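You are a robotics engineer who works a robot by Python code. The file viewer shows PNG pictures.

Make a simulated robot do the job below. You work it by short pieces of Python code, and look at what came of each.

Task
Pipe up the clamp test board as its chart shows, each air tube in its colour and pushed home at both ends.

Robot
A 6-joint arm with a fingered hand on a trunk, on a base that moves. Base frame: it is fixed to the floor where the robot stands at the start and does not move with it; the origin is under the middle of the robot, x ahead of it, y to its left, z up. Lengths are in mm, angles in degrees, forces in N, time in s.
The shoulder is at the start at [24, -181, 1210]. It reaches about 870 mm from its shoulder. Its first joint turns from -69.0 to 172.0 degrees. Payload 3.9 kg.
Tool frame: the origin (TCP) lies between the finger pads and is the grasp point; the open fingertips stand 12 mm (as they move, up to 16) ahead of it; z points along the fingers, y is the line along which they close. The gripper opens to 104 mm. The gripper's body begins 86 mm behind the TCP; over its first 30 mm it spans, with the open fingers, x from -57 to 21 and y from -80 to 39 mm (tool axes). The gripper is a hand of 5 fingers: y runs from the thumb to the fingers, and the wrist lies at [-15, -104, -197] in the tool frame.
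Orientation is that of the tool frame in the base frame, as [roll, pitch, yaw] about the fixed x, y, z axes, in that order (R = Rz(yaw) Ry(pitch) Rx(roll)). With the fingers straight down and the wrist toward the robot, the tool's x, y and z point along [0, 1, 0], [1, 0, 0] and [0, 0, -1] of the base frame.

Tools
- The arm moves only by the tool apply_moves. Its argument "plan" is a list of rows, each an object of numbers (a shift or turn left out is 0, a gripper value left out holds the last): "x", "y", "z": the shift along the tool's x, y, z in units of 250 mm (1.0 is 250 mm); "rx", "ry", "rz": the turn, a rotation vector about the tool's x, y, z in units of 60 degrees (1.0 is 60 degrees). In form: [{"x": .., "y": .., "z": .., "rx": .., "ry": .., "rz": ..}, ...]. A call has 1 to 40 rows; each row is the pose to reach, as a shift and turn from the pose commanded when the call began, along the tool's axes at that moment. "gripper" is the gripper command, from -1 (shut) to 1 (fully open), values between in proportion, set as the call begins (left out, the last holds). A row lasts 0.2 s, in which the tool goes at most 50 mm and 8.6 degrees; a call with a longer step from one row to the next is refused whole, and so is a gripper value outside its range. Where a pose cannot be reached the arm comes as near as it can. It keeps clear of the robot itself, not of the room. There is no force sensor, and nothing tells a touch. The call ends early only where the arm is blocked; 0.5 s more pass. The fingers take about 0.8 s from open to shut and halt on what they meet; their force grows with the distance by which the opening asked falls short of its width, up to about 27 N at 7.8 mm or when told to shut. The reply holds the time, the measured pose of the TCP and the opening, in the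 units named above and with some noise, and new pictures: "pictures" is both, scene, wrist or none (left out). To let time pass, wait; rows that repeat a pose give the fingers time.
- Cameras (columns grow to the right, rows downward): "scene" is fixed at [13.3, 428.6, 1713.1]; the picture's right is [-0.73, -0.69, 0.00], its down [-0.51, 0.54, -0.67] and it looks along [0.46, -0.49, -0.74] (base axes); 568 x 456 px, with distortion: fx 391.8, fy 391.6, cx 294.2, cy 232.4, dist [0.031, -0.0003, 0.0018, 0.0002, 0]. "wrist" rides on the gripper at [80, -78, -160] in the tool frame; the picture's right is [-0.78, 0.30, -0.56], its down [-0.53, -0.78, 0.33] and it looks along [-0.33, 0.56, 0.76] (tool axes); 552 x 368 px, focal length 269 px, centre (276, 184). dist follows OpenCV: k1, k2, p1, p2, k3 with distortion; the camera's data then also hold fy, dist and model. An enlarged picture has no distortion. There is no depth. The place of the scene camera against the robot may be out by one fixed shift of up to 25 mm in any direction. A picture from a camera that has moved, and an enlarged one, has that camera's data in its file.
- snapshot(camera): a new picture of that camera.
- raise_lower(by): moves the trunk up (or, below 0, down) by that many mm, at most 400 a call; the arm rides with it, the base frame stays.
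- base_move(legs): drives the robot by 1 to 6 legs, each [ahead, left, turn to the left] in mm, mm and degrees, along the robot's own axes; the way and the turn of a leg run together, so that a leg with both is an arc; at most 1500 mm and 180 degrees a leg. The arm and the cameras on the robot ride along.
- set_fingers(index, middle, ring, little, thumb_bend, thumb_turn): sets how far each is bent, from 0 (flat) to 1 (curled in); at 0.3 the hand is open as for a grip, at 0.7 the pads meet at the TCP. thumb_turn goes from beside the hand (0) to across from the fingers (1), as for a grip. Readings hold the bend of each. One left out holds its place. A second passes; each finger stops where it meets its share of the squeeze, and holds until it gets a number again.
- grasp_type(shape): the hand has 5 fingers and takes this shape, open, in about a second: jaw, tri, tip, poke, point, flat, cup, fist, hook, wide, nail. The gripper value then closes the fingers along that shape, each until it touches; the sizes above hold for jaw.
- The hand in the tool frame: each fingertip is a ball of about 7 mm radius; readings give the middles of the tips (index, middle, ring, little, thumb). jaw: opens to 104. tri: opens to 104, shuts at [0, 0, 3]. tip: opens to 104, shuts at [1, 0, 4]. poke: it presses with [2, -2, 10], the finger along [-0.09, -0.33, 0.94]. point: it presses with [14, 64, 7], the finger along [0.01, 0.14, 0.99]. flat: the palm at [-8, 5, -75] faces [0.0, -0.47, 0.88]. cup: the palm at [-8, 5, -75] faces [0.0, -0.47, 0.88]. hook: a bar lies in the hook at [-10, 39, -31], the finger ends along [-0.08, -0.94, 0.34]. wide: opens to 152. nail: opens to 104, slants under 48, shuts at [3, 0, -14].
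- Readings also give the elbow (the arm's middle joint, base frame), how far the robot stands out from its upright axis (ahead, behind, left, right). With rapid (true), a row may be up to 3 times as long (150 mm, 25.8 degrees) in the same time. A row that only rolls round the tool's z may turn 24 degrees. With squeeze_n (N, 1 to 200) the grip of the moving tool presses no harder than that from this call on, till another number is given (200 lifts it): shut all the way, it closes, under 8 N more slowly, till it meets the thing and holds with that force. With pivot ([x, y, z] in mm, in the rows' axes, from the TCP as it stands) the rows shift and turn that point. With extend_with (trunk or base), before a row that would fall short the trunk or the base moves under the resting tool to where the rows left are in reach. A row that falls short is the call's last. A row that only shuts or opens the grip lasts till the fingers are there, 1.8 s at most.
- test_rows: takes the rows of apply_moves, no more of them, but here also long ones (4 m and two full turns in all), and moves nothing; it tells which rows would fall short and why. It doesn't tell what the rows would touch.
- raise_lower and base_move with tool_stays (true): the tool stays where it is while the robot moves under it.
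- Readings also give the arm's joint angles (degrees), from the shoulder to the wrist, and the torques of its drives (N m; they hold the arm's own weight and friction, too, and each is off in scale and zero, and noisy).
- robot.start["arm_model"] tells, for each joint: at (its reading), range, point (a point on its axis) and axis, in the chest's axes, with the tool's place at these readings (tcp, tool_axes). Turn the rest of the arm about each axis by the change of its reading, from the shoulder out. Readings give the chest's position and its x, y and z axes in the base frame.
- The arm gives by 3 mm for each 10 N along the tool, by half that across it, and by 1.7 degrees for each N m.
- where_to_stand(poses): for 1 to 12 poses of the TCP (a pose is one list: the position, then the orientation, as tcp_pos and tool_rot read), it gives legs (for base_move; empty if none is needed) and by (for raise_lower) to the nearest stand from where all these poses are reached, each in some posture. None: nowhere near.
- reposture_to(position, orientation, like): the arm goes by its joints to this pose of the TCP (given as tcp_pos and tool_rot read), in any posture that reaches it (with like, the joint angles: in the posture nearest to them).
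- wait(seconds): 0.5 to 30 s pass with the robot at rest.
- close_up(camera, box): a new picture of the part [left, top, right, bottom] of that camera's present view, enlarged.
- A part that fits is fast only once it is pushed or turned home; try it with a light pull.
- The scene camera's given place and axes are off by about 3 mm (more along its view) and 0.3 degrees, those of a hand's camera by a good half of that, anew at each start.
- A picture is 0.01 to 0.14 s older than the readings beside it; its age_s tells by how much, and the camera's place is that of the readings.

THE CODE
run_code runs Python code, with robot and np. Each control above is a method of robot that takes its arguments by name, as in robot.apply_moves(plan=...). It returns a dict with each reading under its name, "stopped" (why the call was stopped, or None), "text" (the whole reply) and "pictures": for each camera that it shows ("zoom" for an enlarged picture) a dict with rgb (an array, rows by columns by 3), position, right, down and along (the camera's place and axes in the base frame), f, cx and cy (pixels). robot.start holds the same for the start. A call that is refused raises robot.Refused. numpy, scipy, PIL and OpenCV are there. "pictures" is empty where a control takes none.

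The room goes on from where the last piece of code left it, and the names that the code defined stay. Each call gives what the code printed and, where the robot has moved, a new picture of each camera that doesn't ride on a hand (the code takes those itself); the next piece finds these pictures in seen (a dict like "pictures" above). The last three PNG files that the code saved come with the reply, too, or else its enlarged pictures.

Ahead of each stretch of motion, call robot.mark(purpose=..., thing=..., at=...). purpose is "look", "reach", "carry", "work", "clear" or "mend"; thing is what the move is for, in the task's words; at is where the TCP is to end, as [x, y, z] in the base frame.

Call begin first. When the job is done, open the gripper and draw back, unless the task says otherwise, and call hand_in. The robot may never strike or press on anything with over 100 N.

Request:
begin()

```text
The code runs in /workdir/runs/start0.
time_s: 0.0
tcp_pos: [328.0, -581.5, 1285.8]
tool_rot: [-179.9, -0.1, 89.9]
opening: 103.6
shape: jaw
bend: [0.3, 0.3, 0.3, 0.3, 0.3, 0.97]
fingertips: [[6.6, 57.8, 2.3], [-10.8, 59.0, 3.9], [-27.5, 59.1, 0.0], [-43.7, 57.3, -19.2], [0.1, -59.1, 2.6]]
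joint angles: [46.6, 100.4, 0.0, 91.5, 100.4, -96.3, 1.3]
joint torques: [4.06, 13.15, 0.52, 0.31, -0.64, 0.77, 0.02]
elbow: [5.5, -505.7, 1273.4]
trunk travel left (down, up): [-315.0, 142.0]
robot x, y, heading: [0.6, 1.1, 0.1]
stands out: [404.0, 284.0, 284.0, 644.0]
chest position: [-15.2, -5.4, 1210.3]
chest axes: [[0.9985, 0.0002, -0.0543], [0.0, 1.0, 0.0045], [0.0543, -0.0044, 0.9985]]
at 0 s; pictures: scene
```

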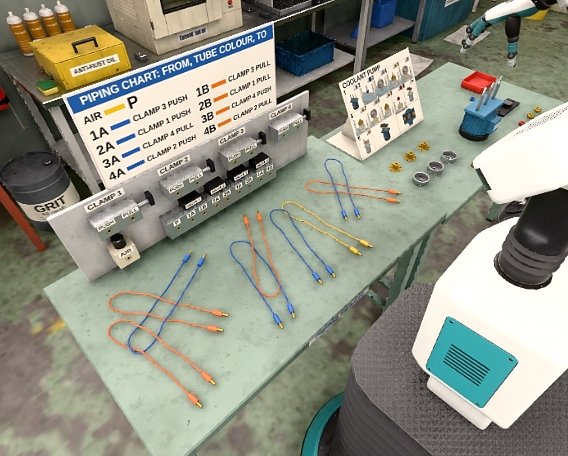

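```python
import numpy as np, cv2
from PIL import Image
s=robot.start
print(s.keys())
for k,v in s.items():
    if k not in('pictures','text'): print(k,v)
print({k:v for k,v in s['pictures']['scene'].items() if k!='rgb'})
r=robot.close_up(camera='scene',box=[60,20,290,200])
print(r['text'])
z=r['pictures']['zoom']; print({k:v for k,v in z.items() if k!='rgb'}, z['rgb'].shape)
```

```text
dict_keys(['stopped', 'text', 'time_s', 'tcp_pos', 'tool_rot', 'opening', 'shape', 'bend', 'fingertips', 'joint angles', 'joint torques', 'elbow', 'trunk travel left (down, up)', 'robot x, y, heading', 'stands out', 'chest position', 'chest axes', 'pictures', 'arm_model'])
stopped None
time_s 0.0
tcp_pos [328.0, -581.5, 1285.8]
tool_rot [-179.9, -0.1, 89.9]
opening 103.6
shape jaw
bend [0.3, 0.3, 0.3, 0.3, 0.3, 0.97]
fingertips [[6.6, 57.8, 2.3], [-10.8, 59.0, 3.9], [-27.5, 59.1, 0.0], [-43.7, 57.3, -19.2], [0.1, -59.1, 2.6]]
joint angles [46.6, 100.4, 0.0, 91.5, 100.4, -96.3, 1.3]
joint torques [4.06, 13.15, 0.52, 0.31, -0.64, 0.77, 0.02]
elbow [5.5, -505.7, 1273.4]
trunk travel left (down, up) [-315.0, 142.0]
robot x, y, heading [0.6, 1.1, 0.1]
stands out [404.0, 284.0, 284.0, 644.0]
chest position [-15.2, -5.4, 1210.3]
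chest axes [[0.9985, 0.0002, -0.0543], [0.0, 1.0, 0.0045], [0.0543, -0.0044, 0.9985]]
arm_model {'at': [46.64, 100.44, 0.0, 91.47, 100.44, -96.26, 1.31], 'range': [[-66.0, 170.0], [-23.0, 147.0], [0.0, 0.0], [2.0, 144.0], [-164.0, 164.0], [-115.0, 115.0], [-172.0, 172.0]], 'point': [[40.0, -106.2, 1.5], [39.9, -175.9, 1.9], [26.8, -273.5, 14.6], [16.8, -501.1, 66.2], [80.2, -527.7, 140.8], [223.4, -583.6, 291.3], [258.9, -583.9, 249.2]], 'axis': [[-0.0002, -1.0, 0.0044], [-0.6866, -0.0031, -0.7271], [0.0, 0.0, 0.0], [-0.715, 0.1844, 0.6744], [0.6897, 0.0283, 0.7235], [0.0171, -0.9996, 0.0228], [0.6444, -0.0065, -0.7647]], 'slides': [False, False, False, False, False, False, False], 'tcp': [338.4, -570.2, 99.9], 'tool_axes': [[0.0005, 1.0, -0.0081], [0.9985, 0.0, 0.0544], [0.0544, -0.0081, -0.9985]]}
{'position': array([  13.3,  428.6, 1713.1]), 'right': array([-0.7284, -0.6852,  0.    ]), 'down': array([-0.5079,  0.5398, -0.6713]), 'along': array([ 0.46  , -0.489 , -0.7412]), 'f': 391.8, 'cx': 294.2, 'cy': 232.4, 'fy': 391.6, 'dist': array([ 0.031 , -0.0003,  0.0018,  0.0002,  0.    ]), 'model': 'radial', 'age_s': 0.059}
2.50 times; it has an f, cx and cy of its own
{'position': array([  13.3,  428.6, 1713.1]), 'right': array([-0.7284, -0.6852,  0.    ]), 'down': array([-0.5079,  0.5398, -0.6713]), 'along': array([ 0.46  , -0.489 , -0.7412]), 'f': 977.6, 'cx': 578.3, 'cy': 530.4, 'age_s': 0.059} (453, 568, 3)
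at 0 s; pictures: 002_zoom.png
```

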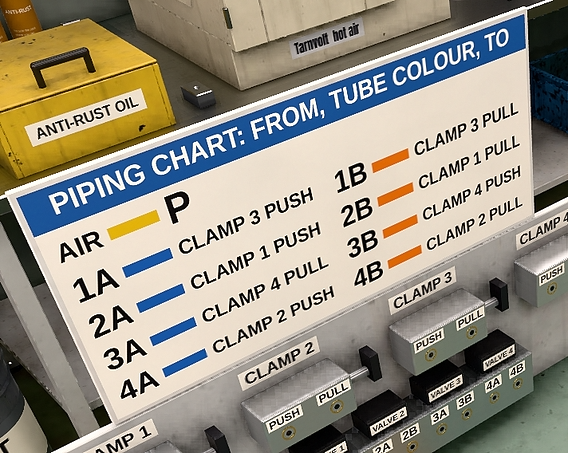

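```python
Z={}
def zoom(name,box,cam='scene',save=True):
    r=robot.close_up(camera=cam,box=box); z=r['pictures']['zoom']; Z[name]=z
    if save: Image.fromarray(z['rgb']).save(name+'.png')
    print(name,z['rgb'].shape,z['f'],z['cx'],z['cy'])
    return z
zoom('b1',[70,180,180,280]); zoom('b2',[150,145,250,245]);zoom('b3',[215,100,315,200])
```

```text
b1 (453, 568, 3) 1781.1 1047.3 237.8
b2 (453, 568, 3) 1776.7 709.7 396.1
b3 (453, 568, 3) 1779.5 416.4 600.4
at 0 s; pictures: b1.png, b2.png, b3.png
```

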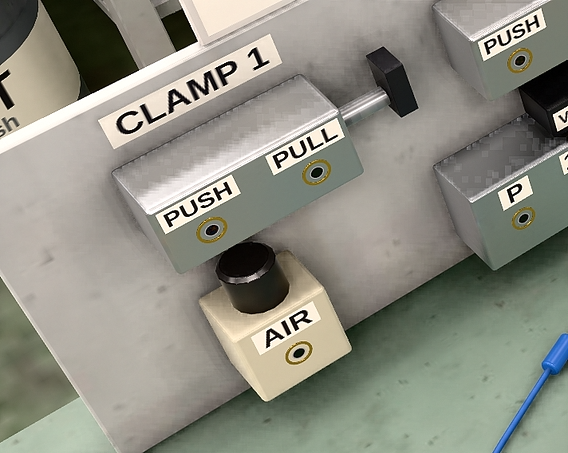

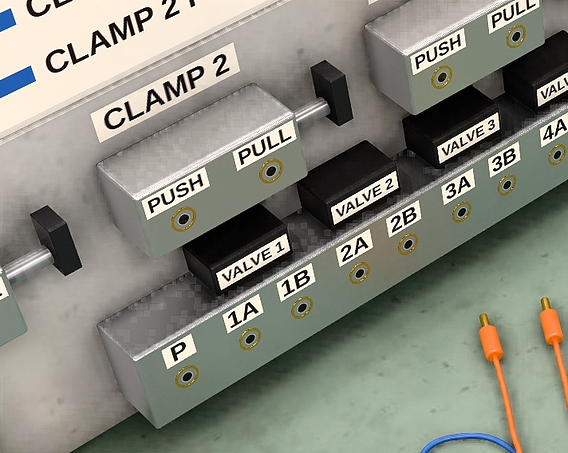

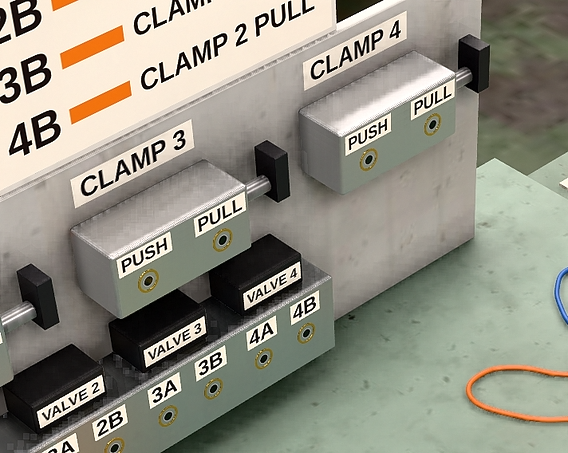

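```python
zoom('t1',[90,240,260,420]); zoom('t2',[215,190,385,340]);zoom('t3',[280,150,410,270])
```

```text
t1 (453, 568, 3) 994.2 583.9 -18.7
t2 (453, 568, 3) 1185.7 266.5 128.4
t3 (453, 568, 3) 1479.8 92.6 311.1
at 0 s; pictures: t1.png, t2.png, t3.png
```

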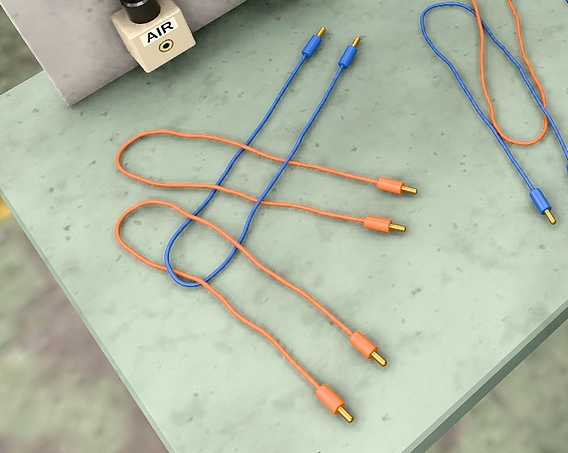

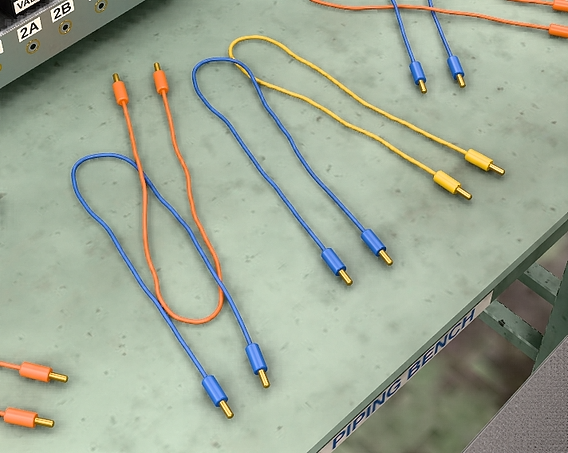

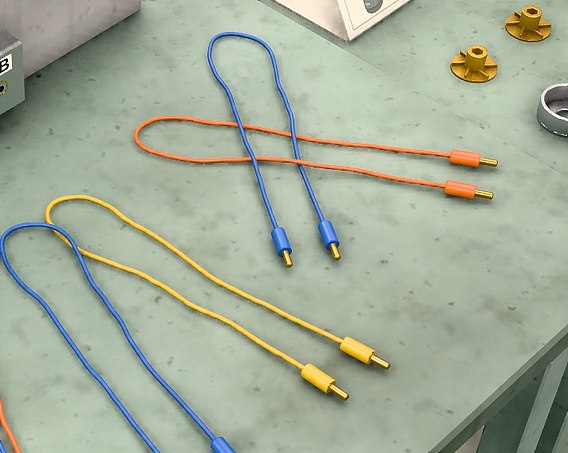

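```python
r=robot.snapshot(camera='wrist'); print(r['text'])
w=r['pictures']['wrist']; print({k:v for k,v in w.items() if k!='rgb'})
Z['w0']=w
Image.fromarray(w['rgb']).resize((1104,736),Image.LANCZOS).save('w0.png')
r=robot.snapshot(camera='scene'); Z['s0']=r['pictures']['scene']
Image.fromarray(Z['s0']['rgb']).resize((1136,912),Image.LANCZOS).save('s0.png')
```

```text
taken
{'position': array([ 250.6, -501.2, 1446.4]), 'right': array([ 0.2967, -0.7764,  0.5561]), 'down': array([-0.777 , -0.5347, -0.3322]), 'along': array([ 0.5553, -0.3335, -0.7619]), 'f': 268.8, 'cx': 276.0, 'cy': 184.0, 'age_s': 0.032}
at 0 s; pictures: w0.png, s0.png
```

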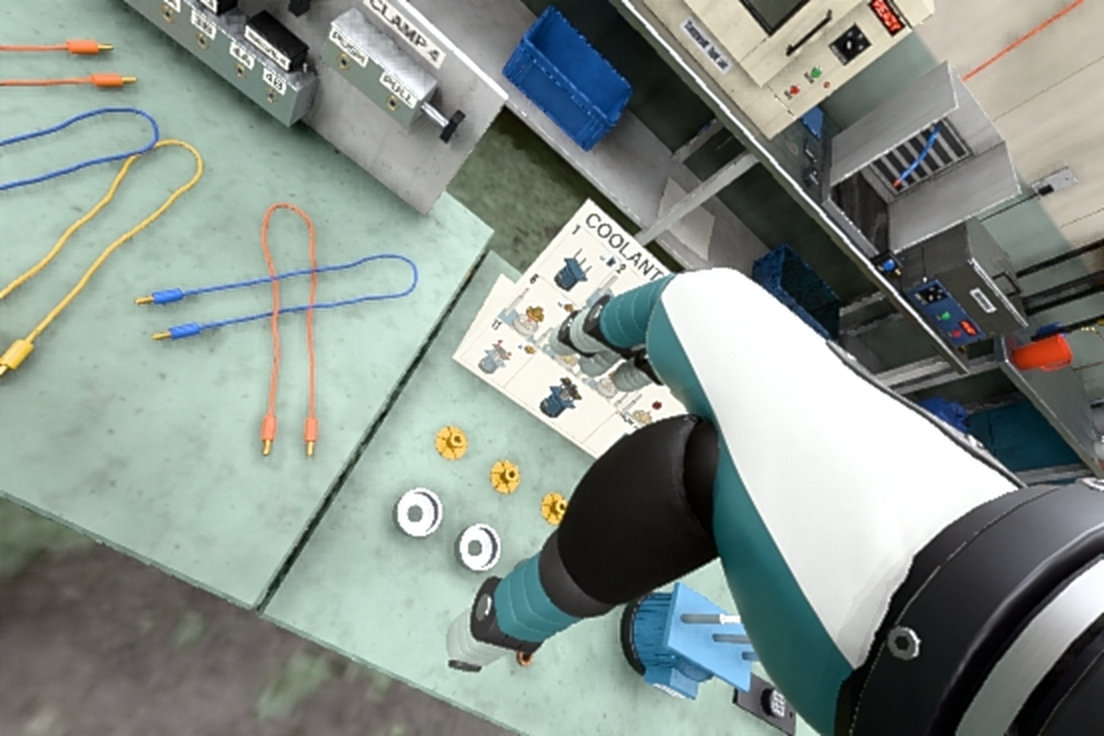

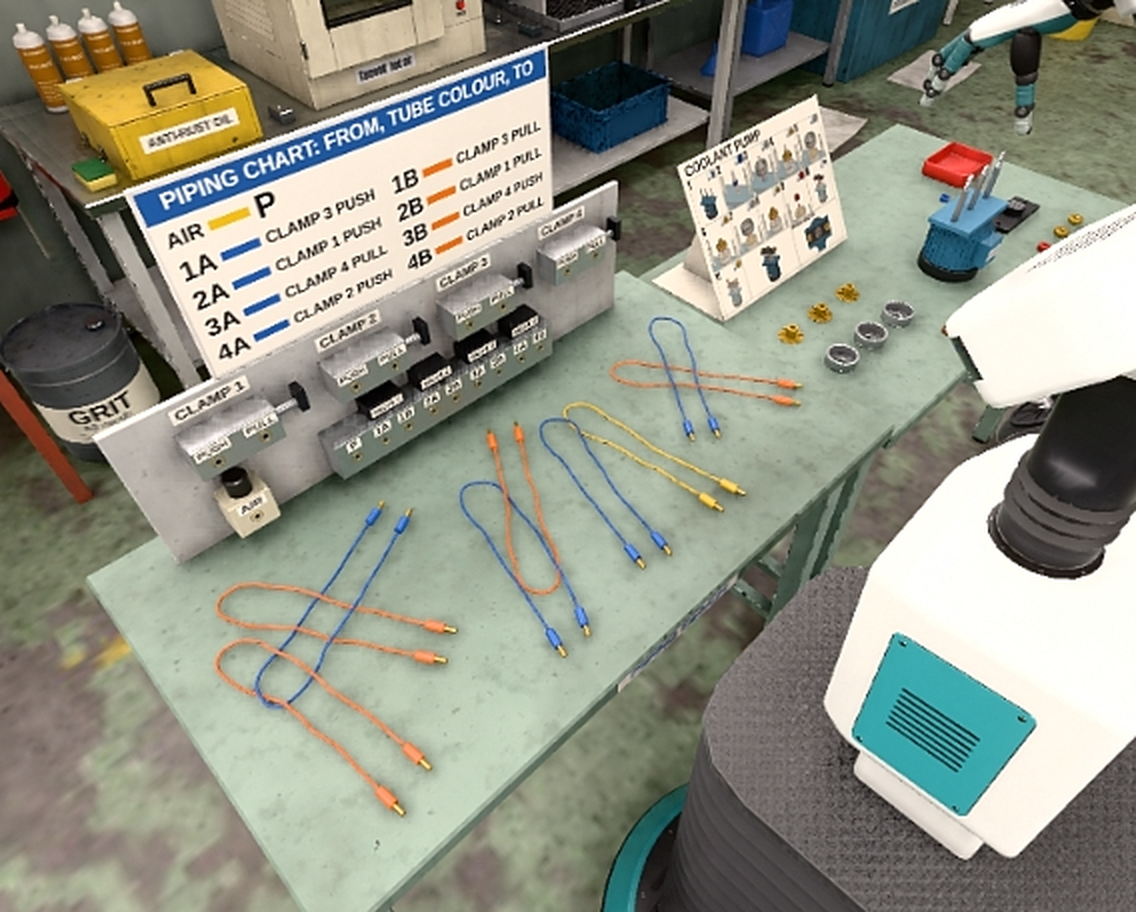

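```python
from scipy.spatial.transform import Rotation as Rot
from scipy.optimize import least_squares
def ray(p,u,v):
    x=(u-p['cx'])/p['f']; y=(v-p['cy'])/p.get('fy',p['f'])
    if 'dist' in p and p['dist'] is not None:
        pt=cv2.undistortPoints(np.array([[[x,y]]],float),np.eye(3),np.array(p['dist']))[0,0]; x,y=pt
    d=np.array(p['right'])*x+np.array(p['down'])*y+np.array(p['along'])
    return np.array(p['position'],float), d/np.linalg.norm(d)
def proj(p,P):
    d=np.array(P,float)-p['position']; x=d@p['right']/(d@p['along']); y=d@p['down']/(d@p['along'])
    if 'dist' in p and p['dist'] is not None:
        k1,k2,p1,p2,k3=p['dist']; r2=x*x+y*y; g=1+k1*r2+k2*r2*r2
        x,y=x*g+2*p1*x*y+p2*(r2+2*x*x), y*g+p1*(r2+2*y*y)+2*p2*x*y
    return np.array([p['cx']+p['f']*x,p['cy']+p.get('fy',p['f'])*y])
def onz(p,u,v,z):
    o,d=ray(p,u,v); return o+d*(z-o[2])/d[2]
def tri(obs):
    A=np.zeros((3,3));b=np.zeros(3);rs=[]
    for p,u,v in obs:
        o,d=ray(p,u,v);M=np.eye(3)-np.outer(d,d);A+=M;b+=M@o;rs.append((o,M))
    P=np.linalg.solve(A,b)
    return P,[float(np.linalg.norm(M@(P-o))) for o,M in rs]
np.set_printoptions(precision=1,suppress=True,linewidth=160)
zoom('wa',[0,0,138,92],'wrist');zoom('wb',[100,0,238,92],'wrist');zoom('wc',[40,120,220,240],'wrist')
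```

```text
wa (368, 552, 3) 1075.1 1104.0 736.0
wb (368, 552, 3) 1075.1 704.0 736.0
wc (368, 552, 3) 824.2 723.7 196.3
at 0 s; pictures: wa.png, wb.png, wc.png
```

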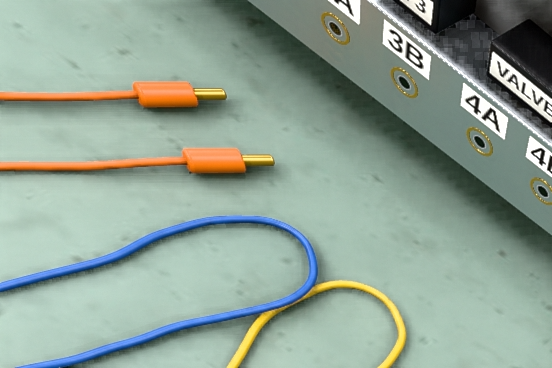

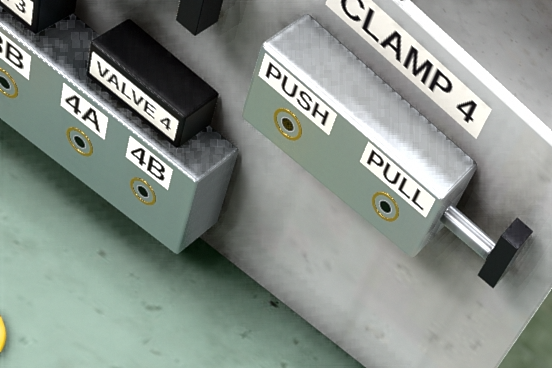

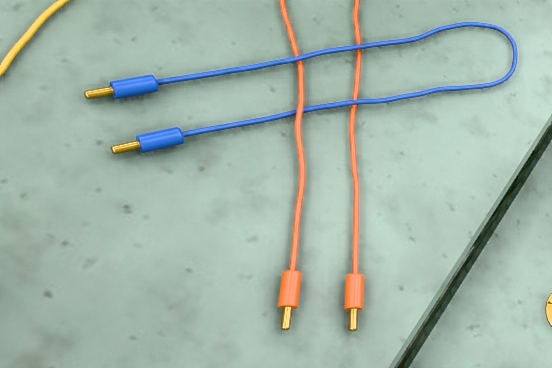

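```python
pairs={
'4A':[('b3',263,358),('wa',479.5,141)],
'4B':[('b3',306.5,333),('wb',142.5,191)],
'3B':[('b3',213.5,388.5),('wa',404,82)],
'3A':[('b3',168.5,416),('wa',335.5,28)],
'C4push':[('b3',368,159.5),('wb',288,124)],
'C4pull':[('b3',432.5,124.5),('wb',385,206.5)],
'o_tipL':[('b2',483,314),('wa',226,94)],
'o_tipR':[('b2',545,298),('wa',274,160)],
'bl1':[('t3',289,266),('wc',85,94)],
'bl2':[('t3',337,260),('wc',112,149)],
'or1':[('t3',493,196),('wc',286,329)],
'or2':[('t3',497,163),('wc',353,330)],
}
for k,v in pairs.items():
    P,e=tri([(Z[n],u,w) for n,u,w in v]); print(k,P,np.round(e,1))
```

```text
4A [ 785.5 -230.7  859.6] [4. 4.]
4B [ 782.7 -272.6  859.9] [3.8 3.8]
3B [ 787.4 -183.1  859.3] [3.8 3.8]
3A [ 789.4 -141.4  858.9] [3.6 3.6]
C4push [ 780.5 -339.4  979.1] [4.2 4.2]
C4pull [ 776.5 -402.7  979.8] [4.2 4.2]
o_tipL [ 741.  -112.2  810.4] [3.8 3.8]
o_tipR [ 720.6 -153.5  810.9] [3.5 3.5]
bl1 [ 484.8 -316.5  812.2] [1.8 1.8]
bl2 [ 460.5 -350.7  811.5] [1.2 1.2]
or1 [ 406.5 -505.2  815. ] [0.9 0.9]
or2 [ 426.8 -543.   816.2] [1.3 1.3]
at 0 s; pictures: none, as the robot has not moved
```

```python
def sheet(names,fn,cols=2):
    ims=[Z[n]['rgb'] for n in names]
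    h=max(i.shape[0] for i in ims);w=max(i.shape[1] for i in ims)
    rows=(len(ims)+cols-1)//cols
    S=np.zeros((h*rows,w*cols,3),np.uint8)
    for k,i in enumerate(ims): S[(k//cols)*h:(k//cols)*h+i.shape[0],(k%cols)*w:(k%cols)*w+i.shape[1]]=i
    Image.fromarray(S).save(fn)
zoom('p1',[150,345,245,421],save=True);zoom('p2',[160,270,255,346]);zoom('hand',[440,0,568,102])
```

```text
p1 (453, 568, 3) 2357.8 861.2 -671.6
p2 (453, 568, 3) 2344.7 800.7 -224.0
hand (453, 568, 3) 1753.8 -640.8 1029.1
at 0 s; pictures: p1.png, p2.png, hand.png
```

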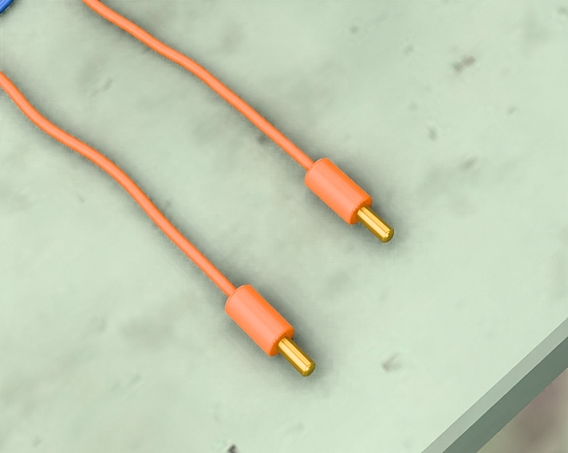

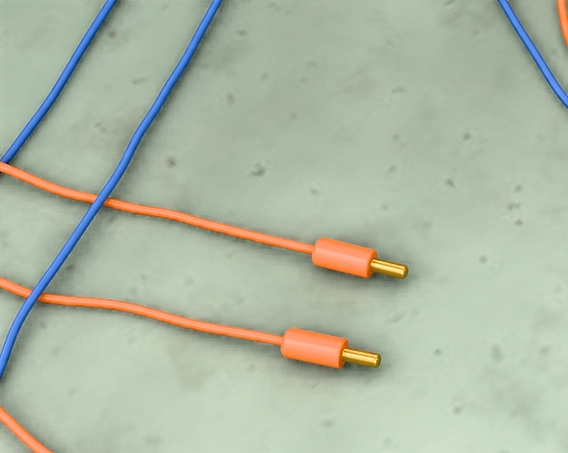

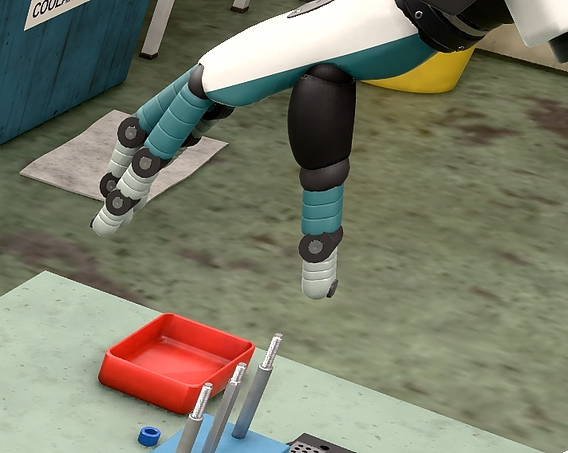

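```python
def Rof(rpy): return Rot.from_euler('xyz',rpy,degrees=True).as_matrix()
def rpyof(R): return Rot.from_matrix(R).as_euler('xyz',degrees=True)
R0=Rof(s['tool_rot']);p0=np.array(s['tcp_pos'])
for t in s['fingertips']:
    P=p0+R0@np.array(t); print(P,proj(Z['hand'],P))
def shifted(p,sh,rv=(0,0,0)):
    q=dict(p); q['position']=np.array(p['position'])+sh
    Rr=Rot.from_rotvec(np.radians(rv)).as_matrix()
    for k in('right','down','along'): q[k]=Rr@np.array(p[k])
    return q
tips=[(p0+R0@np.array(s['fingertips'][0]),(106,222)),(p0+R0@np.array(s['fingertips'][4]),(316,287))]
def res(x):
    out=[]
    for k,v in pairs.items():
        a=shifted(Z[v[0][0]],x[:3],x[3:6]); b=shifted(Z[v[1][0]],np.zeros(3),x[6:9])
        P,e=tri([(a,*v[0][1:]),(b,*v[1][1:])]); out.append(e[0]*2/0.7)
        if k[0] in 'ob': out.append((P[2]-x[9])/0.7)
    for P,uv in tips: out+=list((proj(shifted(Z['hand'],x[:3],x[3:6]),P)-uv)/2)
    out+=list(x[:3]/12)+list(x[3:6]/0.25)+list(x[6:9]/0.25)
    return np.array(out)
f=least_squares(res,[0,0,0,0,0,0,0,0,0,811]);print(np.round(f.x,2).tolist(),f.fun)
for k,v in pairs.items():
    x=f.x
    a=shifted(Z[v[0][0]],x[:3],x[3:6]); b=shifted(Z[v[1][0]],np.zeros(3),x[6:9])
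    print(k,*tri([(a,*v[0][1:]),(b,*v[1][1:])]))
```

```text
[ 385.8 -575.  1283.4] [103.8 237.7]
[ 387.  -592.4 1281.8] [115.7 230.2]
[ 387.1 -609.1 1285.6] [131.7 213.9]
[ 385.3 -625.3 1304.8] [159.3 171.3]
[ 268.9 -581.3 1283.3] [313.1 300.3]
[4.62, -18.21, -12.03, 0.14, 0.12, 0.05, -0.05, 0.05, -0.17, 813.7] [ 0.7  0.2  0.1  0.5  0.4  0.4  0.9 -0.2  0.2  0.2  0.9  0.3  1.8 -1.3  0.6  0.2  0.3  0.8 -0.2  0.   1.8 -0.6  0.4 -1.5 -1.   0.6  0.5  0.2 -0.2  0.2 -0.7]
4A [ 778.6 -235.   861.2] [0.2613113917611979, 0.26131139176101476]
4B [ 776.1 -276.4  861.2] [0.07230076331144185, 0.07230076331155388]
3B [ 780.2 -188.1  861.3] [0.04356379009300485, 0.04356379009302116]
3A [ 782.  -147.   861.3] [0.18203052701954509, 0.1820305270196584]
C4push [ 774.  -342.4  978.9] [0.14779975676026166, 0.1477997567603061]
C4pull [ 770.6 -405.1  979. ] [0.1492599115402495, 0.14925991154032112]
o_tipL [ 734.2 -118.1  813.5] [0.30294562011629933, 0.30294562011622567]
o_tipR [ 714.2 -158.6  813.8] [0.07035978298005979, 0.07035978297986431]
bl1 [ 481.8 -318.9  813.9] [0.31044148780080055, 0.31044148780078573]
bl2 [ 457.9 -352.7  812.8] [0.638305224073269, 0.6383052240732372]
or1 [ 405.1 -506.4  813.8] [0.19562436911042644, 0.19562436911042422]
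or2 [ 425.4 -544.4  814.3] [0.0992159566951779, 0.09921595669531014]
at 0 s; pictures: none, as the robot has not moved
```

```python
SC=f.x[:6].copy()
def sc(p): return shifted(p,SC[:3],SC[3:6])
ZP=813.7
portpx={'AIR':('b1',299,353,861.2),'C1push':('b1',212,229.5,979),'C1pull':('b1',316.5,172,979),
'P':('b2',187,376,861.2),'1A':('b2',249.5,339,861.2),'1B':('b2',302,307.5,861.2),'2A':('b2',359.5,273,861.2),'2B':('b2',407.5,244,861.2),
'3A':('b3',168.5,416,861.2),'3B':('b3',213.5,388.5,861.2),'4A':('b3',263,358,861.2),'4B':('b3',306.5,333,861.2),
'C2push':('b2',183.5,218,979),'C2pull':('b2',270.5,170.5,979),'C3push':('b3',148,281,979),'C3pull':('b3',222,240,979),'C4push':('b3',368,159.5,979),'C4pull':('b3',432.5,124.5,979)}
ports={}
for k,(n,u,v,z) in portpx.items():
    ports[k]=onz(sc(Z[n]),u,v,z); print(k,ports[k])
plugpx={ # tip, rear
'O1a':('p1',(309,370),(234,294)),'O1b':('p1',(388,236),(314,168)),
'O2a':('p2',(380,360),(282,341)),'O2b':('p2',(407,272),(314,250)),
'B1a':('t1',(324,28),(306,53)),'B1b':('t1',(358,38),(343,65)),
'B2a':('t2',(229,417),(208,378)),'B2b':('t2',(266,386),(252,346)),
'O3a':('t2',(115,74),(123,104)),'O3b':('t2',(157,63),(163,93)),
'B3a':('t2',(350,283),(327,250)),'B3b':('t2',(390,263),(366,232)),
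'Ya':('t3',(348,398),(304,368)),'Yb':('t3',(389,366),(342,343)),
'B4a':('t3',(289,266),(278,229)),'B4b':('t3',(337,260),(325,222)),
'O4a':('t3',(493,196),(446,186)),'O4b':('t3',(497,163),(450,156))}
plugs={}
for k,(n,a,b) in plugpx.items():
    A=onz(sc(Z[n]),*a,ZP);B=onz(sc(Z[n]),*b,ZP);d=A-B
    plugs[k]=(B,d/np.linalg.norm(d));print(k,'rear',B,'tip',A,'len %.1f yaw %.1f'%(np.linalg.norm(d),np.degrees(np.arctan2(d[1],d[0]))))
S0=sc(Z['s0'])
for uv in [(87,580),(358,905),(890,430),(625,270),(182,562),(612,310)]: print(uv,onz(S0,uv[0]/2-.25,uv[1]/2-.25,807))
# widths
for a,b in [((226,310),(250,288)),((298,375),(312,360))]:
    A=onz(sc(Z['p1']),*a,ZP); print(np.linalg.norm(np.array(a)-b)*((A-S0['position'])@S0['along'])/Z['p1']['f'])
```

```text
AIR [799.2 235.6 861.2]
C1push [800.9 246.8 979. ]
C1pull [798.  183.9 979. ]
P [792.7  78.  861.2]
1A [790.2  30.5 861.2]
1B [788.4 -11.2 861.2]
2A [786.3 -58.5 861.2]
2B [784.6 -99.4 861.2]
3A [ 781.8 -147.   861.2]
3B [ 780.4 -188.2  861.2]
4A [ 779.  -235.2  861.2]
4B [ 776.2 -276.5  861.2]
C2push [792.6  49.6 979. ]
C2pull [789.5 -12.9 979. ]
C3push [ 782.7 -146.2  979. ]
C3pull [ 780. -209.  979.]
C4push [ 774.1 -342.4  979. ]
C4pull [ 770.8 -405.3  979. ]
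O1a rear [405.  338.2 813.7] tip [363.1 336.  813.7] len 41.9 yaw -176.9
O1b rear [421.4 288.4 813.7] tip [380.3 285.5 813.7] len 41.2 yaw -176.0
O2a rear [505.5 209.6 813.7] tip [468.9 187.1 813.7] len 43.0 yaw -148.4
O2b rear [529.9 173.  813.7] tip [492.5 152.5 813.7] len 42.6 yaw -151.3
B1a rear [719.2 123.3 813.7] tip [734.   87.3 813.7] len 39.0 yaw -67.7
B1b rear [675.2 105.2 813.7] tip [693.7  69.6 813.7] len 40.1 yaw -62.5
B2a rear [406.8  70.1 813.7] tip [368.3  83.9 813.7] len 40.9 yaw 160.3
B2b rear [401.3  22.  813.7] tip [365.8  42.  813.7] len 40.7 yaw 150.6
O3a rear [695.9 -94.3 813.7] tip [ 734.2 -117.5  813.7] len 44.8 yaw -31.3
O3b rear [ 677.4 -133.1  813.7] tip [ 714.  -159.   813.7] len 44.8 yaw -35.2
B3a rear [421.7 -99.2 813.7] tip [382.4 -85.9 813.7] len 41.5 yaw 161.3
B3b rear [ 408.8 -139.7  813.7] tip [ 370.1 -127.7  813.7] len 40.6 yaw 162.7
Ya rear [ 404.7 -240.3  813.7] tip [ 361.8 -239.7  813.7] len 43.0 yaw 179.2
Yb rear [ 398.7 -281.3  813.7] tip [ 357.7 -287.4  813.7] len 41.5 yaw -171.6
B4a rear [ 515.4 -346.9  813.7] tip [ 481.6 -319.   813.7] len 43.8 yaw 140.5
B4b rear [ 491.5 -381.   813.7] tip [ 456.8 -351.8  813.7] len 45.3 yaw 140.0
O4a rear [ 441.8 -489.2  813.7] tip [ 405.  -506.5  813.7] len 40.8 yaw -154.8
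O4b rear [ 461.4 -524.2  813.7] tip [ 425.8 -545.   813.7] len 41.2 yaw -149.6
(87, 580) [918.7 436.6 807. ]
(358, 905) [330.  419.9 807. ]
(890, 430) [ 273.  -559.2  807. ]
(625, 270) [ 874.3 -602.2  807. ]
(182, 562) [854.1 336.9 807. ]
(612, 310) [ 806.2 -488.8  807. ]
11.992887810643754
7.424058182486917
at 0 s; pictures: none, as the robot has not moved
```

```python
tr={'O1':('t1',[(320,387),(280,345),(245,318),(205,283),(150,262),(120,238),(121,216),(148,202),(190,215),(237,245),(270,272),(353,335)]),
'O2':('t1',[(365,221),(300,208),(260,201),(215,187),(150,183),(120,168),(121,150),(150,132),(200,136),(245,148),(290,161),(378,183)]),
'B1':('t1',[(306,53),(270,112),(245,148),(215,190),(172,240),(168,265),(185,284),(210,279),(237,245),(258,203),(290,160),(343,65)]),
'B2':('t2',[(208,378),(163,308),(120,248),(85,205),(74,175),(85,157),(115,155),(142,175),(185,225),(222,285),(252,346)]),
'O3':('t2',[(123,104),(140,165),(145,210),(146,250),(160,298),(180,319),(205,319),(221,300),(215,260),(195,215),(185,170),(170,130),(163,93)]),
'B3':('t2',[(327,250),(280,195),(250,155),(225,118),(200,95),(195,70),(215,60),(245,68),(270,110),(315,175),(366,232)]),
'Y':('t3',[(304,368),(230,322),(190,307),(150,280),(80,250),(48,215),(60,198),(95,200),(150,235),(220,282),(342,343)]),
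'B4':('t3',[(278,229),(255,160),(238,110),(210,60),(218,36),(245,36),(270,52),(285,100),(300,170),(325,222)]),
'O4':('t3',[(446,186),(370,172),(300,162),(250,159),(190,161),(145,148),(137,130),(165,117),(240,126),(300,137),(450,156)])}
tubes={}
for k,(n,pts) in tr.items():
    P=np.array([onz(sc(Z[n]),*p,810) for p in pts]); tubes[k]=P; print(k,round(np.linalg.norm(np.diff(P,axis=0),axis=1).sum()))
AM=s['arm_model']
AX=np.array(AM['axis']);PT=np.array(AM['point']);Q0=np.array(AM['at']);RNG=np.array(AM['range'])
TA=np.array(AM['tool_axes']).T; TP=np.array(AM['tcp'])
IDX=[0,1,3,4,5,6]
AXn={i:AX[i]/np.linalg.norm(AX[i]) for i in IDX}
def rotm(a,t):
    K=np.array([[0,-a[2],a[1]],[a[2],0,-a[0]],[-a[1],a[0],0]]);return np.eye(3)+np.sin(t)*K+(1-np.cos(t))*K@K
def fk(q,full=False):
    R=np.eye(3);t=np.zeros(3);pts=[];axs=[]
    for i in IDX:
        pts.append(R@PT[i]+t);axs.append(R@AXn[i])
        Ri=rotm(AXn[i],np.radians(q[i]-Q0[i])); t=t+R@(PT[i]-Ri@PT[i]); R=R@Ri
    if full: return R@TP+t,R@TA,np.array(pts),np.array(axs)
    return R@TP+t,R@TA
CH=(np.array(s['chest position']),np.array(s['chest axes']).T)
p,R=fk(Q0);print(CH[0]+CH[1]@p,rpyof(CH[1]@R))
print(TA.T@(PT[5]-TP),TA.T@(PT[6]-TP),TA.T@(PT[4]-TP),TA.T@AX[6])
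for i,j in [(0,1),(1,3),(3,4),(4,5),(5,6),(4,6)]:
    n=np.cross(AX[i],AX[j]);print(i,j,np.degrees(np.arccos(AXn[i]@AXn[j])).round(1),abs((PT[j]-PT[i])@n/np.linalg.norm(n)).round(1))
```

```text
O1 585
O2 584
B1 595
B2 579
O3 586
B3 578
Y 580
B4 567
O4 586
[ 328.1 -576.  1289.1] [180.    0.2  90. ]
[ -15.  -104.4 -197.3] [ -14.9  -71.3 -153.3] [  42.  -255.6  -55.2] [0.  0.6 0.8]
0 1 90.0 0.1
1 3 90.0 331.0
3 4 90.0 29.9
4 5 90.0 0.0
5 6 90.0 0.0
4 6 96.3 61.7
at 0 s; pictures: none, as the robot has not moved
```

```python
LO=RNG[:,0].copy();HI=RNG[:,1].copy()
def ik(p,R,q0,ch,iters=60):
    pc=ch[1].T@(np.array(p)-ch[0]);Rc=ch[1].T@R
    q=np.array(q0,float)
    for it in range(iters):
        pp,RR,pts,axs=fk(q,True)
        e=np.r_[(pc-pp)/300,Rot.from_matrix(Rc@RR.T).as_rotvec()]
        if np.linalg.norm(e)<1e-4:break
        J=np.vstack([np.cross(axs,pp-pts).T/300,axs.T])
        dq=np.linalg.solve(J.T@J+1e-3*np.eye(6),J.T@e)
        m=np.abs(dq).max()
        if m>0.4:dq*=0.4/m
        q[IDX]+=np.degrees(dq);q=np.clip(q,LO,HI)
    return q,np.linalg.norm(e)
rng=np.random.default_rng(0)
def ikall(p,R,ch,n=14):
    sols=[]
    for k in range(n):
        q0=Q0 if k==0 else LO+(HI-LO)*rng.random(7)
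        q,e=ik(p,R,q0,ch)
        if e<2e-3 and not any(np.abs(q-x).max()<3 for x in sols): sols.append(q)
    return sols
def margin(q): return min((q-LO)[IDX].min(),(HI-q)[IDX].min())
def Rg(yaw,tilt,roll=0,pitch=0):
    # plug axis along yaw; tool z leans by tilt towards the pin; roll about the pin
    B=np.array([[1,0,0],[0,-1,0],[0,0,-1]],float)
    return Rot.from_euler('z',yaw,degrees=True).as_matrix()@Rot.from_euler('y',-pitch,degrees=True).as_matrix()@Rot.from_euler('x',roll,degrees=True).as_matrix()@Rot.from_euler('y',-tilt,degrees=True).as_matrix()@B
print(np.round(Rg(0,35),2).tolist(), Rg(0,35,30)@np.array([-15,-104,-197]))
for k in ['AIR','P','2B','4B','C1push','C3push','C4pull']:
    for roll in (0,30,60):
        print(k,roll,[np.round(q[IDX]).astype(int).tolist() for q in ikall(ports[k]-[15,0,0],Rg(-3,35,roll),CH)])
for k,(B,d) in plugs.items():
    if k[-1]=='a': print(k,[np.round(q[IDX]).astype(int).tolist() for q in ikall(B+13*d,Rg(np.degrees(np.arctan2(d[1],d[0])),35),CH)])
```

```text
[[0.82, 0.0, 0.57], [0.0, -1.0, 0.0], [0.57, 0.0, -0.82]] [-125.3   13.7  184.3]
AIR 0 []
AIR 30 []
AIR 60 []
P 0 []
P 30 []
P 60 []
2B 0 []
2B 30 []
2B 60 [[72, -6, 13, 12, -52, 120]]
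4B 0 []
4B 30 [[70, 1, 13, -14, -54, 117]]
4B 60 []
C1push 0 []
C1push 30 []
C1push 60 []
C3push 0 []
C3push 30 [[72, -11, 32, -21, -76, 123]]
C3push 60 [[68, 9, 35, -158, 74, -68], [67, -2, 44, 12, -79, 123]]
C4pull 0 [[70, 6, 25, -38, -63, 109]]
C4pull 30 []
C4pull 60 []
O1a []
O2a []
B1a []
B2a [[26, -10, 72, -140, 105, 134]]
O3a []
B3a [[29, 12, 68, -122, 110, 127]]
Ya []
B4a []
O4a []
at 0 s; pictures: none, as the robot has not moved
```

```python
def pose(p,R): return [float(x) for x in p]+[float(x) for x in rpyof(R)]
def yawof(d): return float(np.degrees(np.arctan2(d[1],d[0])))
for k in ['AIR','P','2B','4B','C1push','C3push','C4pull']:
    for roll in (0,30):
        r=robot.where_to_stand(poses=[pose(ports[k]-[15,0,0],Rg(-3,35,roll))]); print(k,roll,r['text'].replace('\n',' | '))
for k,(B,d) in plugs.items():
    if k[-1]=='a':
        r=robot.where_to_stand(poses=[pose(B+13*d,Rg(yawof(d),35))]); print(k,r['text'].replace('\n',' | '))
print(r.keys())
```

```text
AIR 0 legs: [[150.0, 150.0, 0.0], [0.0, 0.0, 30.0]] | by: -200.0
AIR 30 legs: [[75.0, 75.0, 0.0], [0.0, 0.0, 30.0]] | by: -200.0
P 0 legs: [[75.0, 225.0, 0.0]] | by: -200.0
P 30 legs: [[150.0, 150.0, 0.0]] | by: -100.0
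2B 0 legs: [[75.0, 75.0, 0.0]] | by: -200.0
2B 30 legs: [[75.0, 75.0, 0.0]] | by: -100.0
4B 0 legs: [[75.0, 0.0, 0.0]] | by: -100.0
4B 30 legs: [[75.0, 0.0, 0.0]] | by: -100.0
C1push 0 legs: [[75.0, 225.0, 0.0], [0.0, 0.0, 30.0]] | by: -100.0
C1push 30 legs: [[75.0, 150.0, 0.0], [0.0, 0.0, 30.0]] | by: -100.0
C3push 0 legs: [[75.0, 75.0, 0.0]] | by: -200.0
C3push 30 legs: [[75.0, 0.0, 0.0]] | by: -100.0
C4pull 0 legs: [[75.0, -75.0, 0.0]] | by: -100.0
C4pull 30 legs: [[150.0, 0.0, 0.0]] | by: -100.0
O1a legs: [[0.0, 75.0, 0.0], [0.0, 0.0, 30.0]] | by: -100.0
O2a legs: [[75.0, 225.0, 0.0], [0.0, 0.0, 30.0]] | by: -100.0
B1a legs: [[75.0, 150.0, 0.0], [0.0, 0.0, 60.0]] | by: -200.0
B2a legs: [] | by: 0.0
O3a legs: [[150.0, 150.0, 0.0]] | by: -100.0
B3a legs: [[75.0, 0.0, 0.0]] | by: 0.0
Ya legs: [] | by: -100.0
B4a legs: [[75.0, -75.0, 0.0]] | by: -100.0
O4a legs: [[75.0, -75.0, 0.0]] | by: -200.0
dict_keys(['stopped', 'text', 'legs', 'by', 'pictures'])
at 0 s; pictures: scene
```

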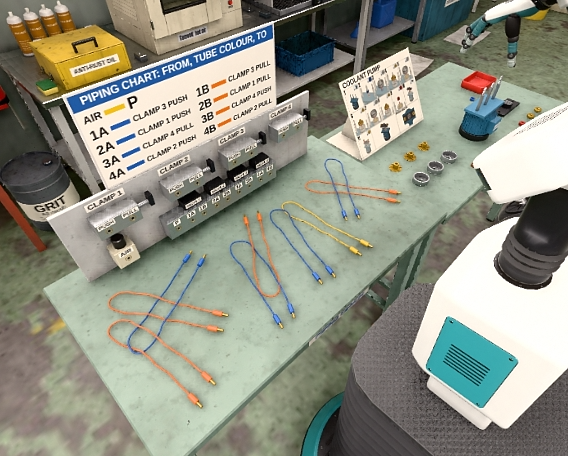

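```python
zoom('rb',[270,200,568,456]);zoom('leg',[340,200,450,320])
S0=sc(Z['s0'])
im=Image.fromarray(Z['s0']['rgb']).resize((1136,912),Image.LANCZOS);im=np.array(im)
for z,rad,col in [(100,284,(255,0,0)),(200,284,(255,255,0)),(300,284,(0,255,255))]:
    for a in range(0,360,3):
        u=proj(S0,[rad*np.cos(np.radians(a)),rad*np.sin(np.radians(a)),z])*2+.5
        cv2.circle(im,(int(u[0]),int(u[1])),1,col,-1)
Image.fromarray(im).save('ov.png')
for z in (800,850,900,950,1000):
    print(z,[onz(S0,u/2,v/2,z)[:2] for u,v in [(703,720),(715,690),(760,630),(815,572),(860,566),(730,800),(800,880)]])
```

```text
rb (453, 568, 3) 700.8 64.3 57.9
leg (453, 568, 3) 1481.7 -95.6 122.6
800 [array([194.2,  24.4]), array([206.8, -16. ]), array([ 214.7, -122.6]), array([ 212., -249.]), array([ 172.6, -300.1]), array([116.4,  76.9]), array([16.5, 91.7])]
850 [array([184.4,  45.8]), array([196.3,   7.7]), array([203.8, -93. ]), array([ 201.2, -212.4]), array([ 164. , -260.7]), array([110.9,  95.4]), array([ 16.6, 109.3])]
900 [array([174.6,  67.2]), array([185.9,  31.4]), array([192.9, -63.4]), array([ 190.5, -175.8]), array([ 155.4, -221.2]), array([105.4, 113.9]), array([ 16.6, 127. ])]
950 [array([164.9,  88.7]), array([175.4,  55. ]), array([181.9, -33.8]), array([ 179.7, -139.2]), array([ 146.9, -181.8]), array([100. , 132.4]), array([ 16.7, 144.7])]
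1000 [array([155.1, 110.1]), array([164.9,  78.7]), array([171. ,  -4.3]), array([ 168.9, -102.6]), array([ 138.3, -142.4]), array([ 94.5, 150.9]), array([ 16.8, 162.4])]
at 0 s; pictures: rb.png, leg.png, ov.png
```

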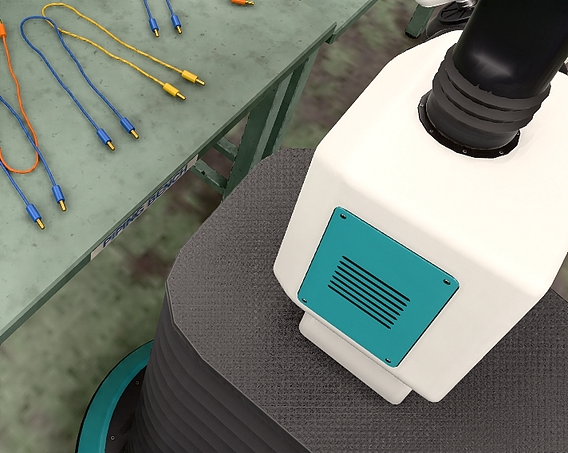

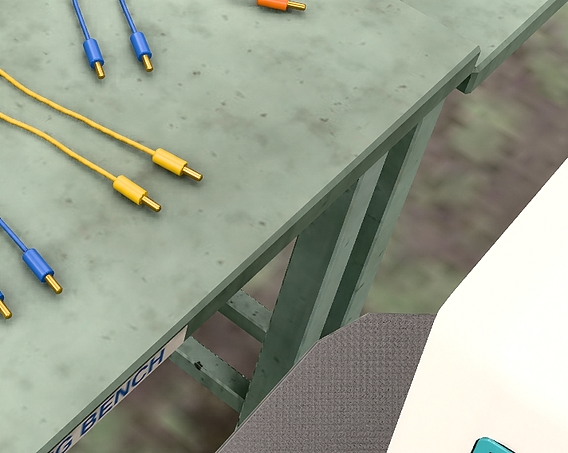

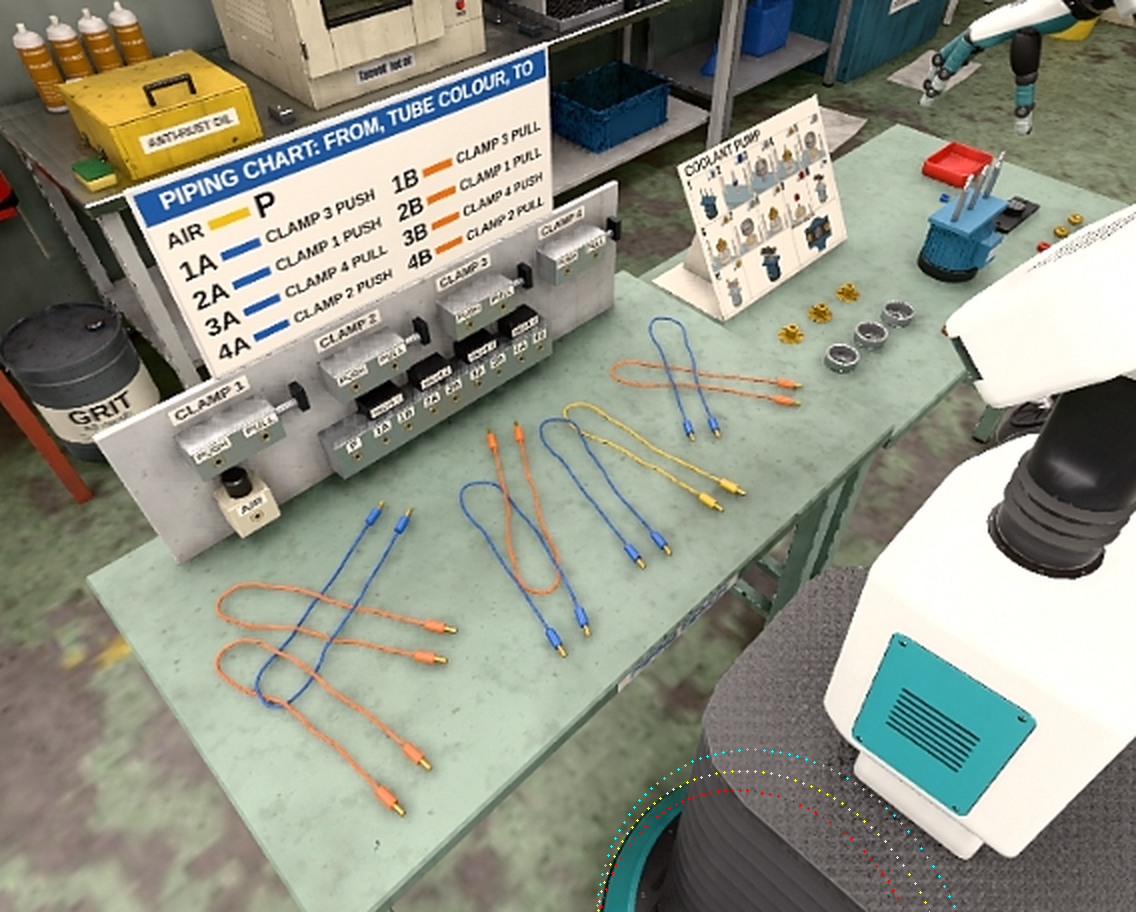

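```python
KM={i:np.array([[0,-AXn[i][2],AXn[i][1]],[AXn[i][2],0,-AXn[i][0]],[-AXn[i][1],AXn[i][0],0]]) for i in IDX}
def fkb(q):
    N=len(q);R=np.tile(np.eye(3),(N,1,1));t=np.zeros((N,3));pts=[];axs=[]
    for i in IDX:
        pts.append(R@PT[i]+t);axs.append(R@AXn[i])
        a=np.radians(q[:,i]-Q0[i])[:,None,None];Ri=np.eye(3)+np.sin(a)*KM[i]+(1-np.cos(a))*(KM[i]@KM[i])
        t=t+np.einsum('nij,nj->ni',R,PT[i]-Ri@PT[i]);R=R@Ri
    return R@TP+t,R@TA,np.stack(pts,1),np.stack(axs,1)
def ikb(pc,Rc,q0,iters=40):
    q=q0.copy();act=np.arange(len(q));err=np.ones(len(q))
    for it in range(iters):
        pp,RR,pts,axs=fkb(q[act])
        e=np.concatenate([(pc[act]-pp)/300,Rot.from_matrix(Rc[act]@RR.transpose(0,2,1)).as_rotvec()],1)
        err[act]=np.linalg.norm(e,axis=1)
        JT=np.concatenate([np.cross(axs,pp[:,None]-pts)/300,axs],2)
        dq=np.linalg.solve(JT@JT.transpose(0,2,1)+1e-3*np.eye(6),(JT@e[:,:,None]))[:,:,0]
        m=np.abs(dq).max(1,keepdims=True);dq*=np.minimum(1,0.5/np.maximum(m,1e-9))
        qq=q[act];qq[:,IDX]+=np.degrees(dq);q[act]=np.clip(qq,LO,HI)
        act=act[err[act]>5e-4]
        if len(act)==0:break
    return q,err
def chest(x,y,h,dz,ref=None):
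    Rz=Rot.from_euler('z',h,degrees=True).as_matrix(); c=ref or CH
    return (np.array([x,y,dz])+Rz@c[0],Rz@c[1])
def solve_many(poses,chs,seeds):
    pc=[];Rc=[];q0=[]
    for ch in chs:
        for p,R in poses:
            for sd in seeds: pc.append(ch[1].T@(p-ch[0]));Rc.append(ch[1].T@R);q0.append(sd)
    q,e=ikb(np.array(pc),np.array(Rc),np.array(q0,float))
    return q.reshape(len(chs),len(poses),len(seeds),7),e.reshape(len(chs),len(poses),len(seeds))
seeds=np.array([[45,50,0,80,90,-80,0],[45,50,0,80,-90,80,170],[45,50,0,80,-90,80,-170],[45,10,0,70,0,-70,100],[45,10,0,70,-140,80,-70],[45,40,0,80,140,-80,-70],[45,40,0,80,60,-80,60],[45,40,0,80,-120,90,130]],float)
names=[];poses=[]
for k in ['AIR','P','2B','4B','C1push','C3push','C4pull']:
    for roll in (0,35): names.append(k+'/%d'%roll);poses.append((ports[k]-[15,0,0],Rg(-3,35,roll)))
for k,(B,d) in plugs.items():
    if k[-1]=='a': names.append(k);poses.append((B+13*d,Rg(yawof(d),35)))
import time
for st in [(75,0,0,-200),(75,100,0,-200),(75,0,30,-200),(75,100,30,-200),(75,100,45,-200),(75,100,30,-100)]:
    t=time.time();q,e=solve_many(poses,[chest(*st)],seeds);print(st,round(time.time()-t,2))
    for i,n in enumerate(names):
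        L=[]
        for j in range(len(seeds)):
            if e[0,i,j]<2e-3 and not any(np.abs(q[0,i,j][IDX]-x).max()<3 for x in L): L.append(np.round(q[0,i,j][IDX]).astype(int))
        print('  ',n,[x.tolist() for x in L])
```

```text
(75, 0, 0, -200) 0.14
   AIR/0 []
   AIR/35 []
   P/0 []
   P/35 []
   2B/0 []
   2B/35 [[63, -18, 66, -23, -101, 118]]
   4B/0 [[58, -8, 66, -46, -91, 96], [57, 5, 83, 145, 101, -96]]
   4B/35 [[61, 4, 73, -5, -104, 109]]
   C1push/0 []
   C1push/35 []
   C3push/0 [[76, -21, 50, -54, -100, 102], [74, -13, 72, 128, 108, -97]]
   C3push/35 [[78, -12, 63, -17, -111, 115]]
   C4pull/0 [[73, 7, 61, -33, -94, 85], [72, 21, 73, 158, 102, -105]]
   C4pull/35 [[81, 18, 55, 3, -106, 99]]
   O1a []
   O2a []
   B1a []
   B2a []
   O3a []
   B3a []
   Ya []
   B4a [[38, 50, 89, 103, -111, -13]]
   O4a []
(75, 100, 0, -200) 0.13
   AIR/0 []
   AIR/35 []
   P/0 []
   P/35 []
   2B/0 [[61, -16, 59, -53, -91, 103], [59, -6, 79, 135, 100, -94]]
   2B/35 [[62, -6, 71, -13, -103, 112]]
   4B/0 [[59, 4, 66, -35, -88, 93], [58, 18, 78, 158, 96, -96]]
   4B/35 [[64, 16, 66, 5, -100, 104], [65, 30, 61, -163, 96, -83]]
   C1push/0 []
   C1push/35 []
   C3push/0 [[74, -10, 58, -47, -98, 94], [72, 0, 77, 139, 108, -102]]
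   C3push/35 [[78, 0, 64, -9, -111, 109]]
   C4pull/0 [[78, 18, 51, -25, -86, 82]]
   C4pull/35 [[100, 25, 18, 1, -86, 89]]
   O1a []
   O2a []
   B1a []
   B2a []
   O3a [[58, -19, 53, -63, -106, 129]]
   B3a [[29, 41, 119, 111, -113, 0]]
   Ya []
   B4a []
   O4a []
(75, 0, 30, -200) 0.13
   AIR/0 []
   AIR/35 [[75, -15, 39, -29, -96, 151]]
   P/0 [[64, -10, 51, -57, -106, 123]]
   P/35 [[58, -3, 77, -24, -112, 133]]
   2B/0 [[50, 9, 83, -46, -111, 105]]
   2B/35 []
   4B/0 [[34, 41, 98, -11, -115, 111], [-26, 130, 88, -103, 68, -22]]
   4B/35 []
   C1push/0 []
   C1push/35 [[98, -15, 14, -24, -95, 154]]
   C3push/0 []
   C3push/35 [[-14, 135, 82, -65, 59, -33]]
   C4pull/0 [[15, 104, 81, -125, 90, -60]]
   C4pull/35 []
   O1a [[46, -18, 77, -140, 113, 160]]
   O2a []
   B1a []
   B2a [[19, 35, 122, -95, 95, -169]]
   O3a []
   B3a []
   Ya []
   B4a []
   O4a []
(75, 100, 30, -200) 0.16
   AIR/0 [[74, -13, 30, -55, -103, 135]]
   AIR/35 [[63, -8, 66, -28, -106, 138]]
   P/0 [[56, -1, 71, -53, -108, 111]]
   P/35 []
   2B/0 [[43, 25, 91, -30, -113, 104]]
   2B/35 [[36, 66, 90, -135, 102, -44], [33, 51, 106, 33, -113, 145]]
   4B/0 [[4, 97, 87, -132, 86, -46]]
   4B/35 []
   C1push/0 [[99, -14, 2, -48, -102, 139]]
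   C1push/35 [[80, -8, 55, -27, -113, 137]]
   C3push/0 [[-15, 135, 107, 80, -78, 168]]
   C3push/35 []
   C4pull/0 []
   C4pull/35 []
   O1a []
   O2a []
   B1a []
   B2a []
   O3a []
   B3a []
   Ya []
   B4a []
   O4a []
(75, 100, 45, -200) 0.16
   AIR/0 [[63, 3, 55, -52, -112, 125]]
   AIR/35 []
   P/0 []
   P/35 [[36, 64, 96, -141, 112, -29]]
   2B/0 []
   2B/35 []
   4B/0 []
   4B/35 []
   C1push/0 []
   C1push/35 []
   C3push/0 []
   C3push/35 []
   C4pull/0 []
   C4pull/35 []
   O1a []
   O2a []
   B1a []
   B2a []
   O3a [[-19, 107, 116, 77, -109, -152], [-24, 117, 92, -99, 97, 7]]
   B3a []
   Ya []
   B4a []
   O4a []
(75, 100, 30, -100) 0.13
   AIR/0 [[68, -13, 24, -54, -96, 145]]
   AIR/35 [[53, -8, 65, -27, -96, 142]]
   P/0 [[46, -1, 68, -51, -101, 121]]
   P/35 [[40, 10, 90, -11, -106, 134]]
   2B/0 [[31, 23, 89, -28, -104, 115]]
   2B/35 [[19, 49, 104, 29, -99, 149], [21, 65, 89, -135, 88, -39]]
   4B/0 [[-28, 111, 83, -121, 64, -24], [3, 82, 87, -146, 84, -45], [1, 66, 98, 17, -93, 141], [-23, 92, 102, 37, -79, 165]]
   4B/35 []
   C1push/0 [[80, -14, 23, -53, -103, 137]]
   C1push/35 [[67, -9, 62, -28, -107, 139]]
   C3push/0 [[-28, 137, 87, -96, 67, -22]]
   C3push/35 [[3, 97, 109, 70, -77, 166], [-5, 108, 85, -92, 64, -35], [24, 70, 107, 51, -102, 153], [30, 77, 87, -124, 94, -45]]
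   C4pull/0 []
   C4pull/35 []
   O1a [[28, -7, 89, -133, 113, 152]]
   O2a []
   B1a []
   B2a []
   O3a []
   B3a []
   Ya []
   B4a []
   O4a []
at 0 s; pictures: none, as the robot has not moved
```

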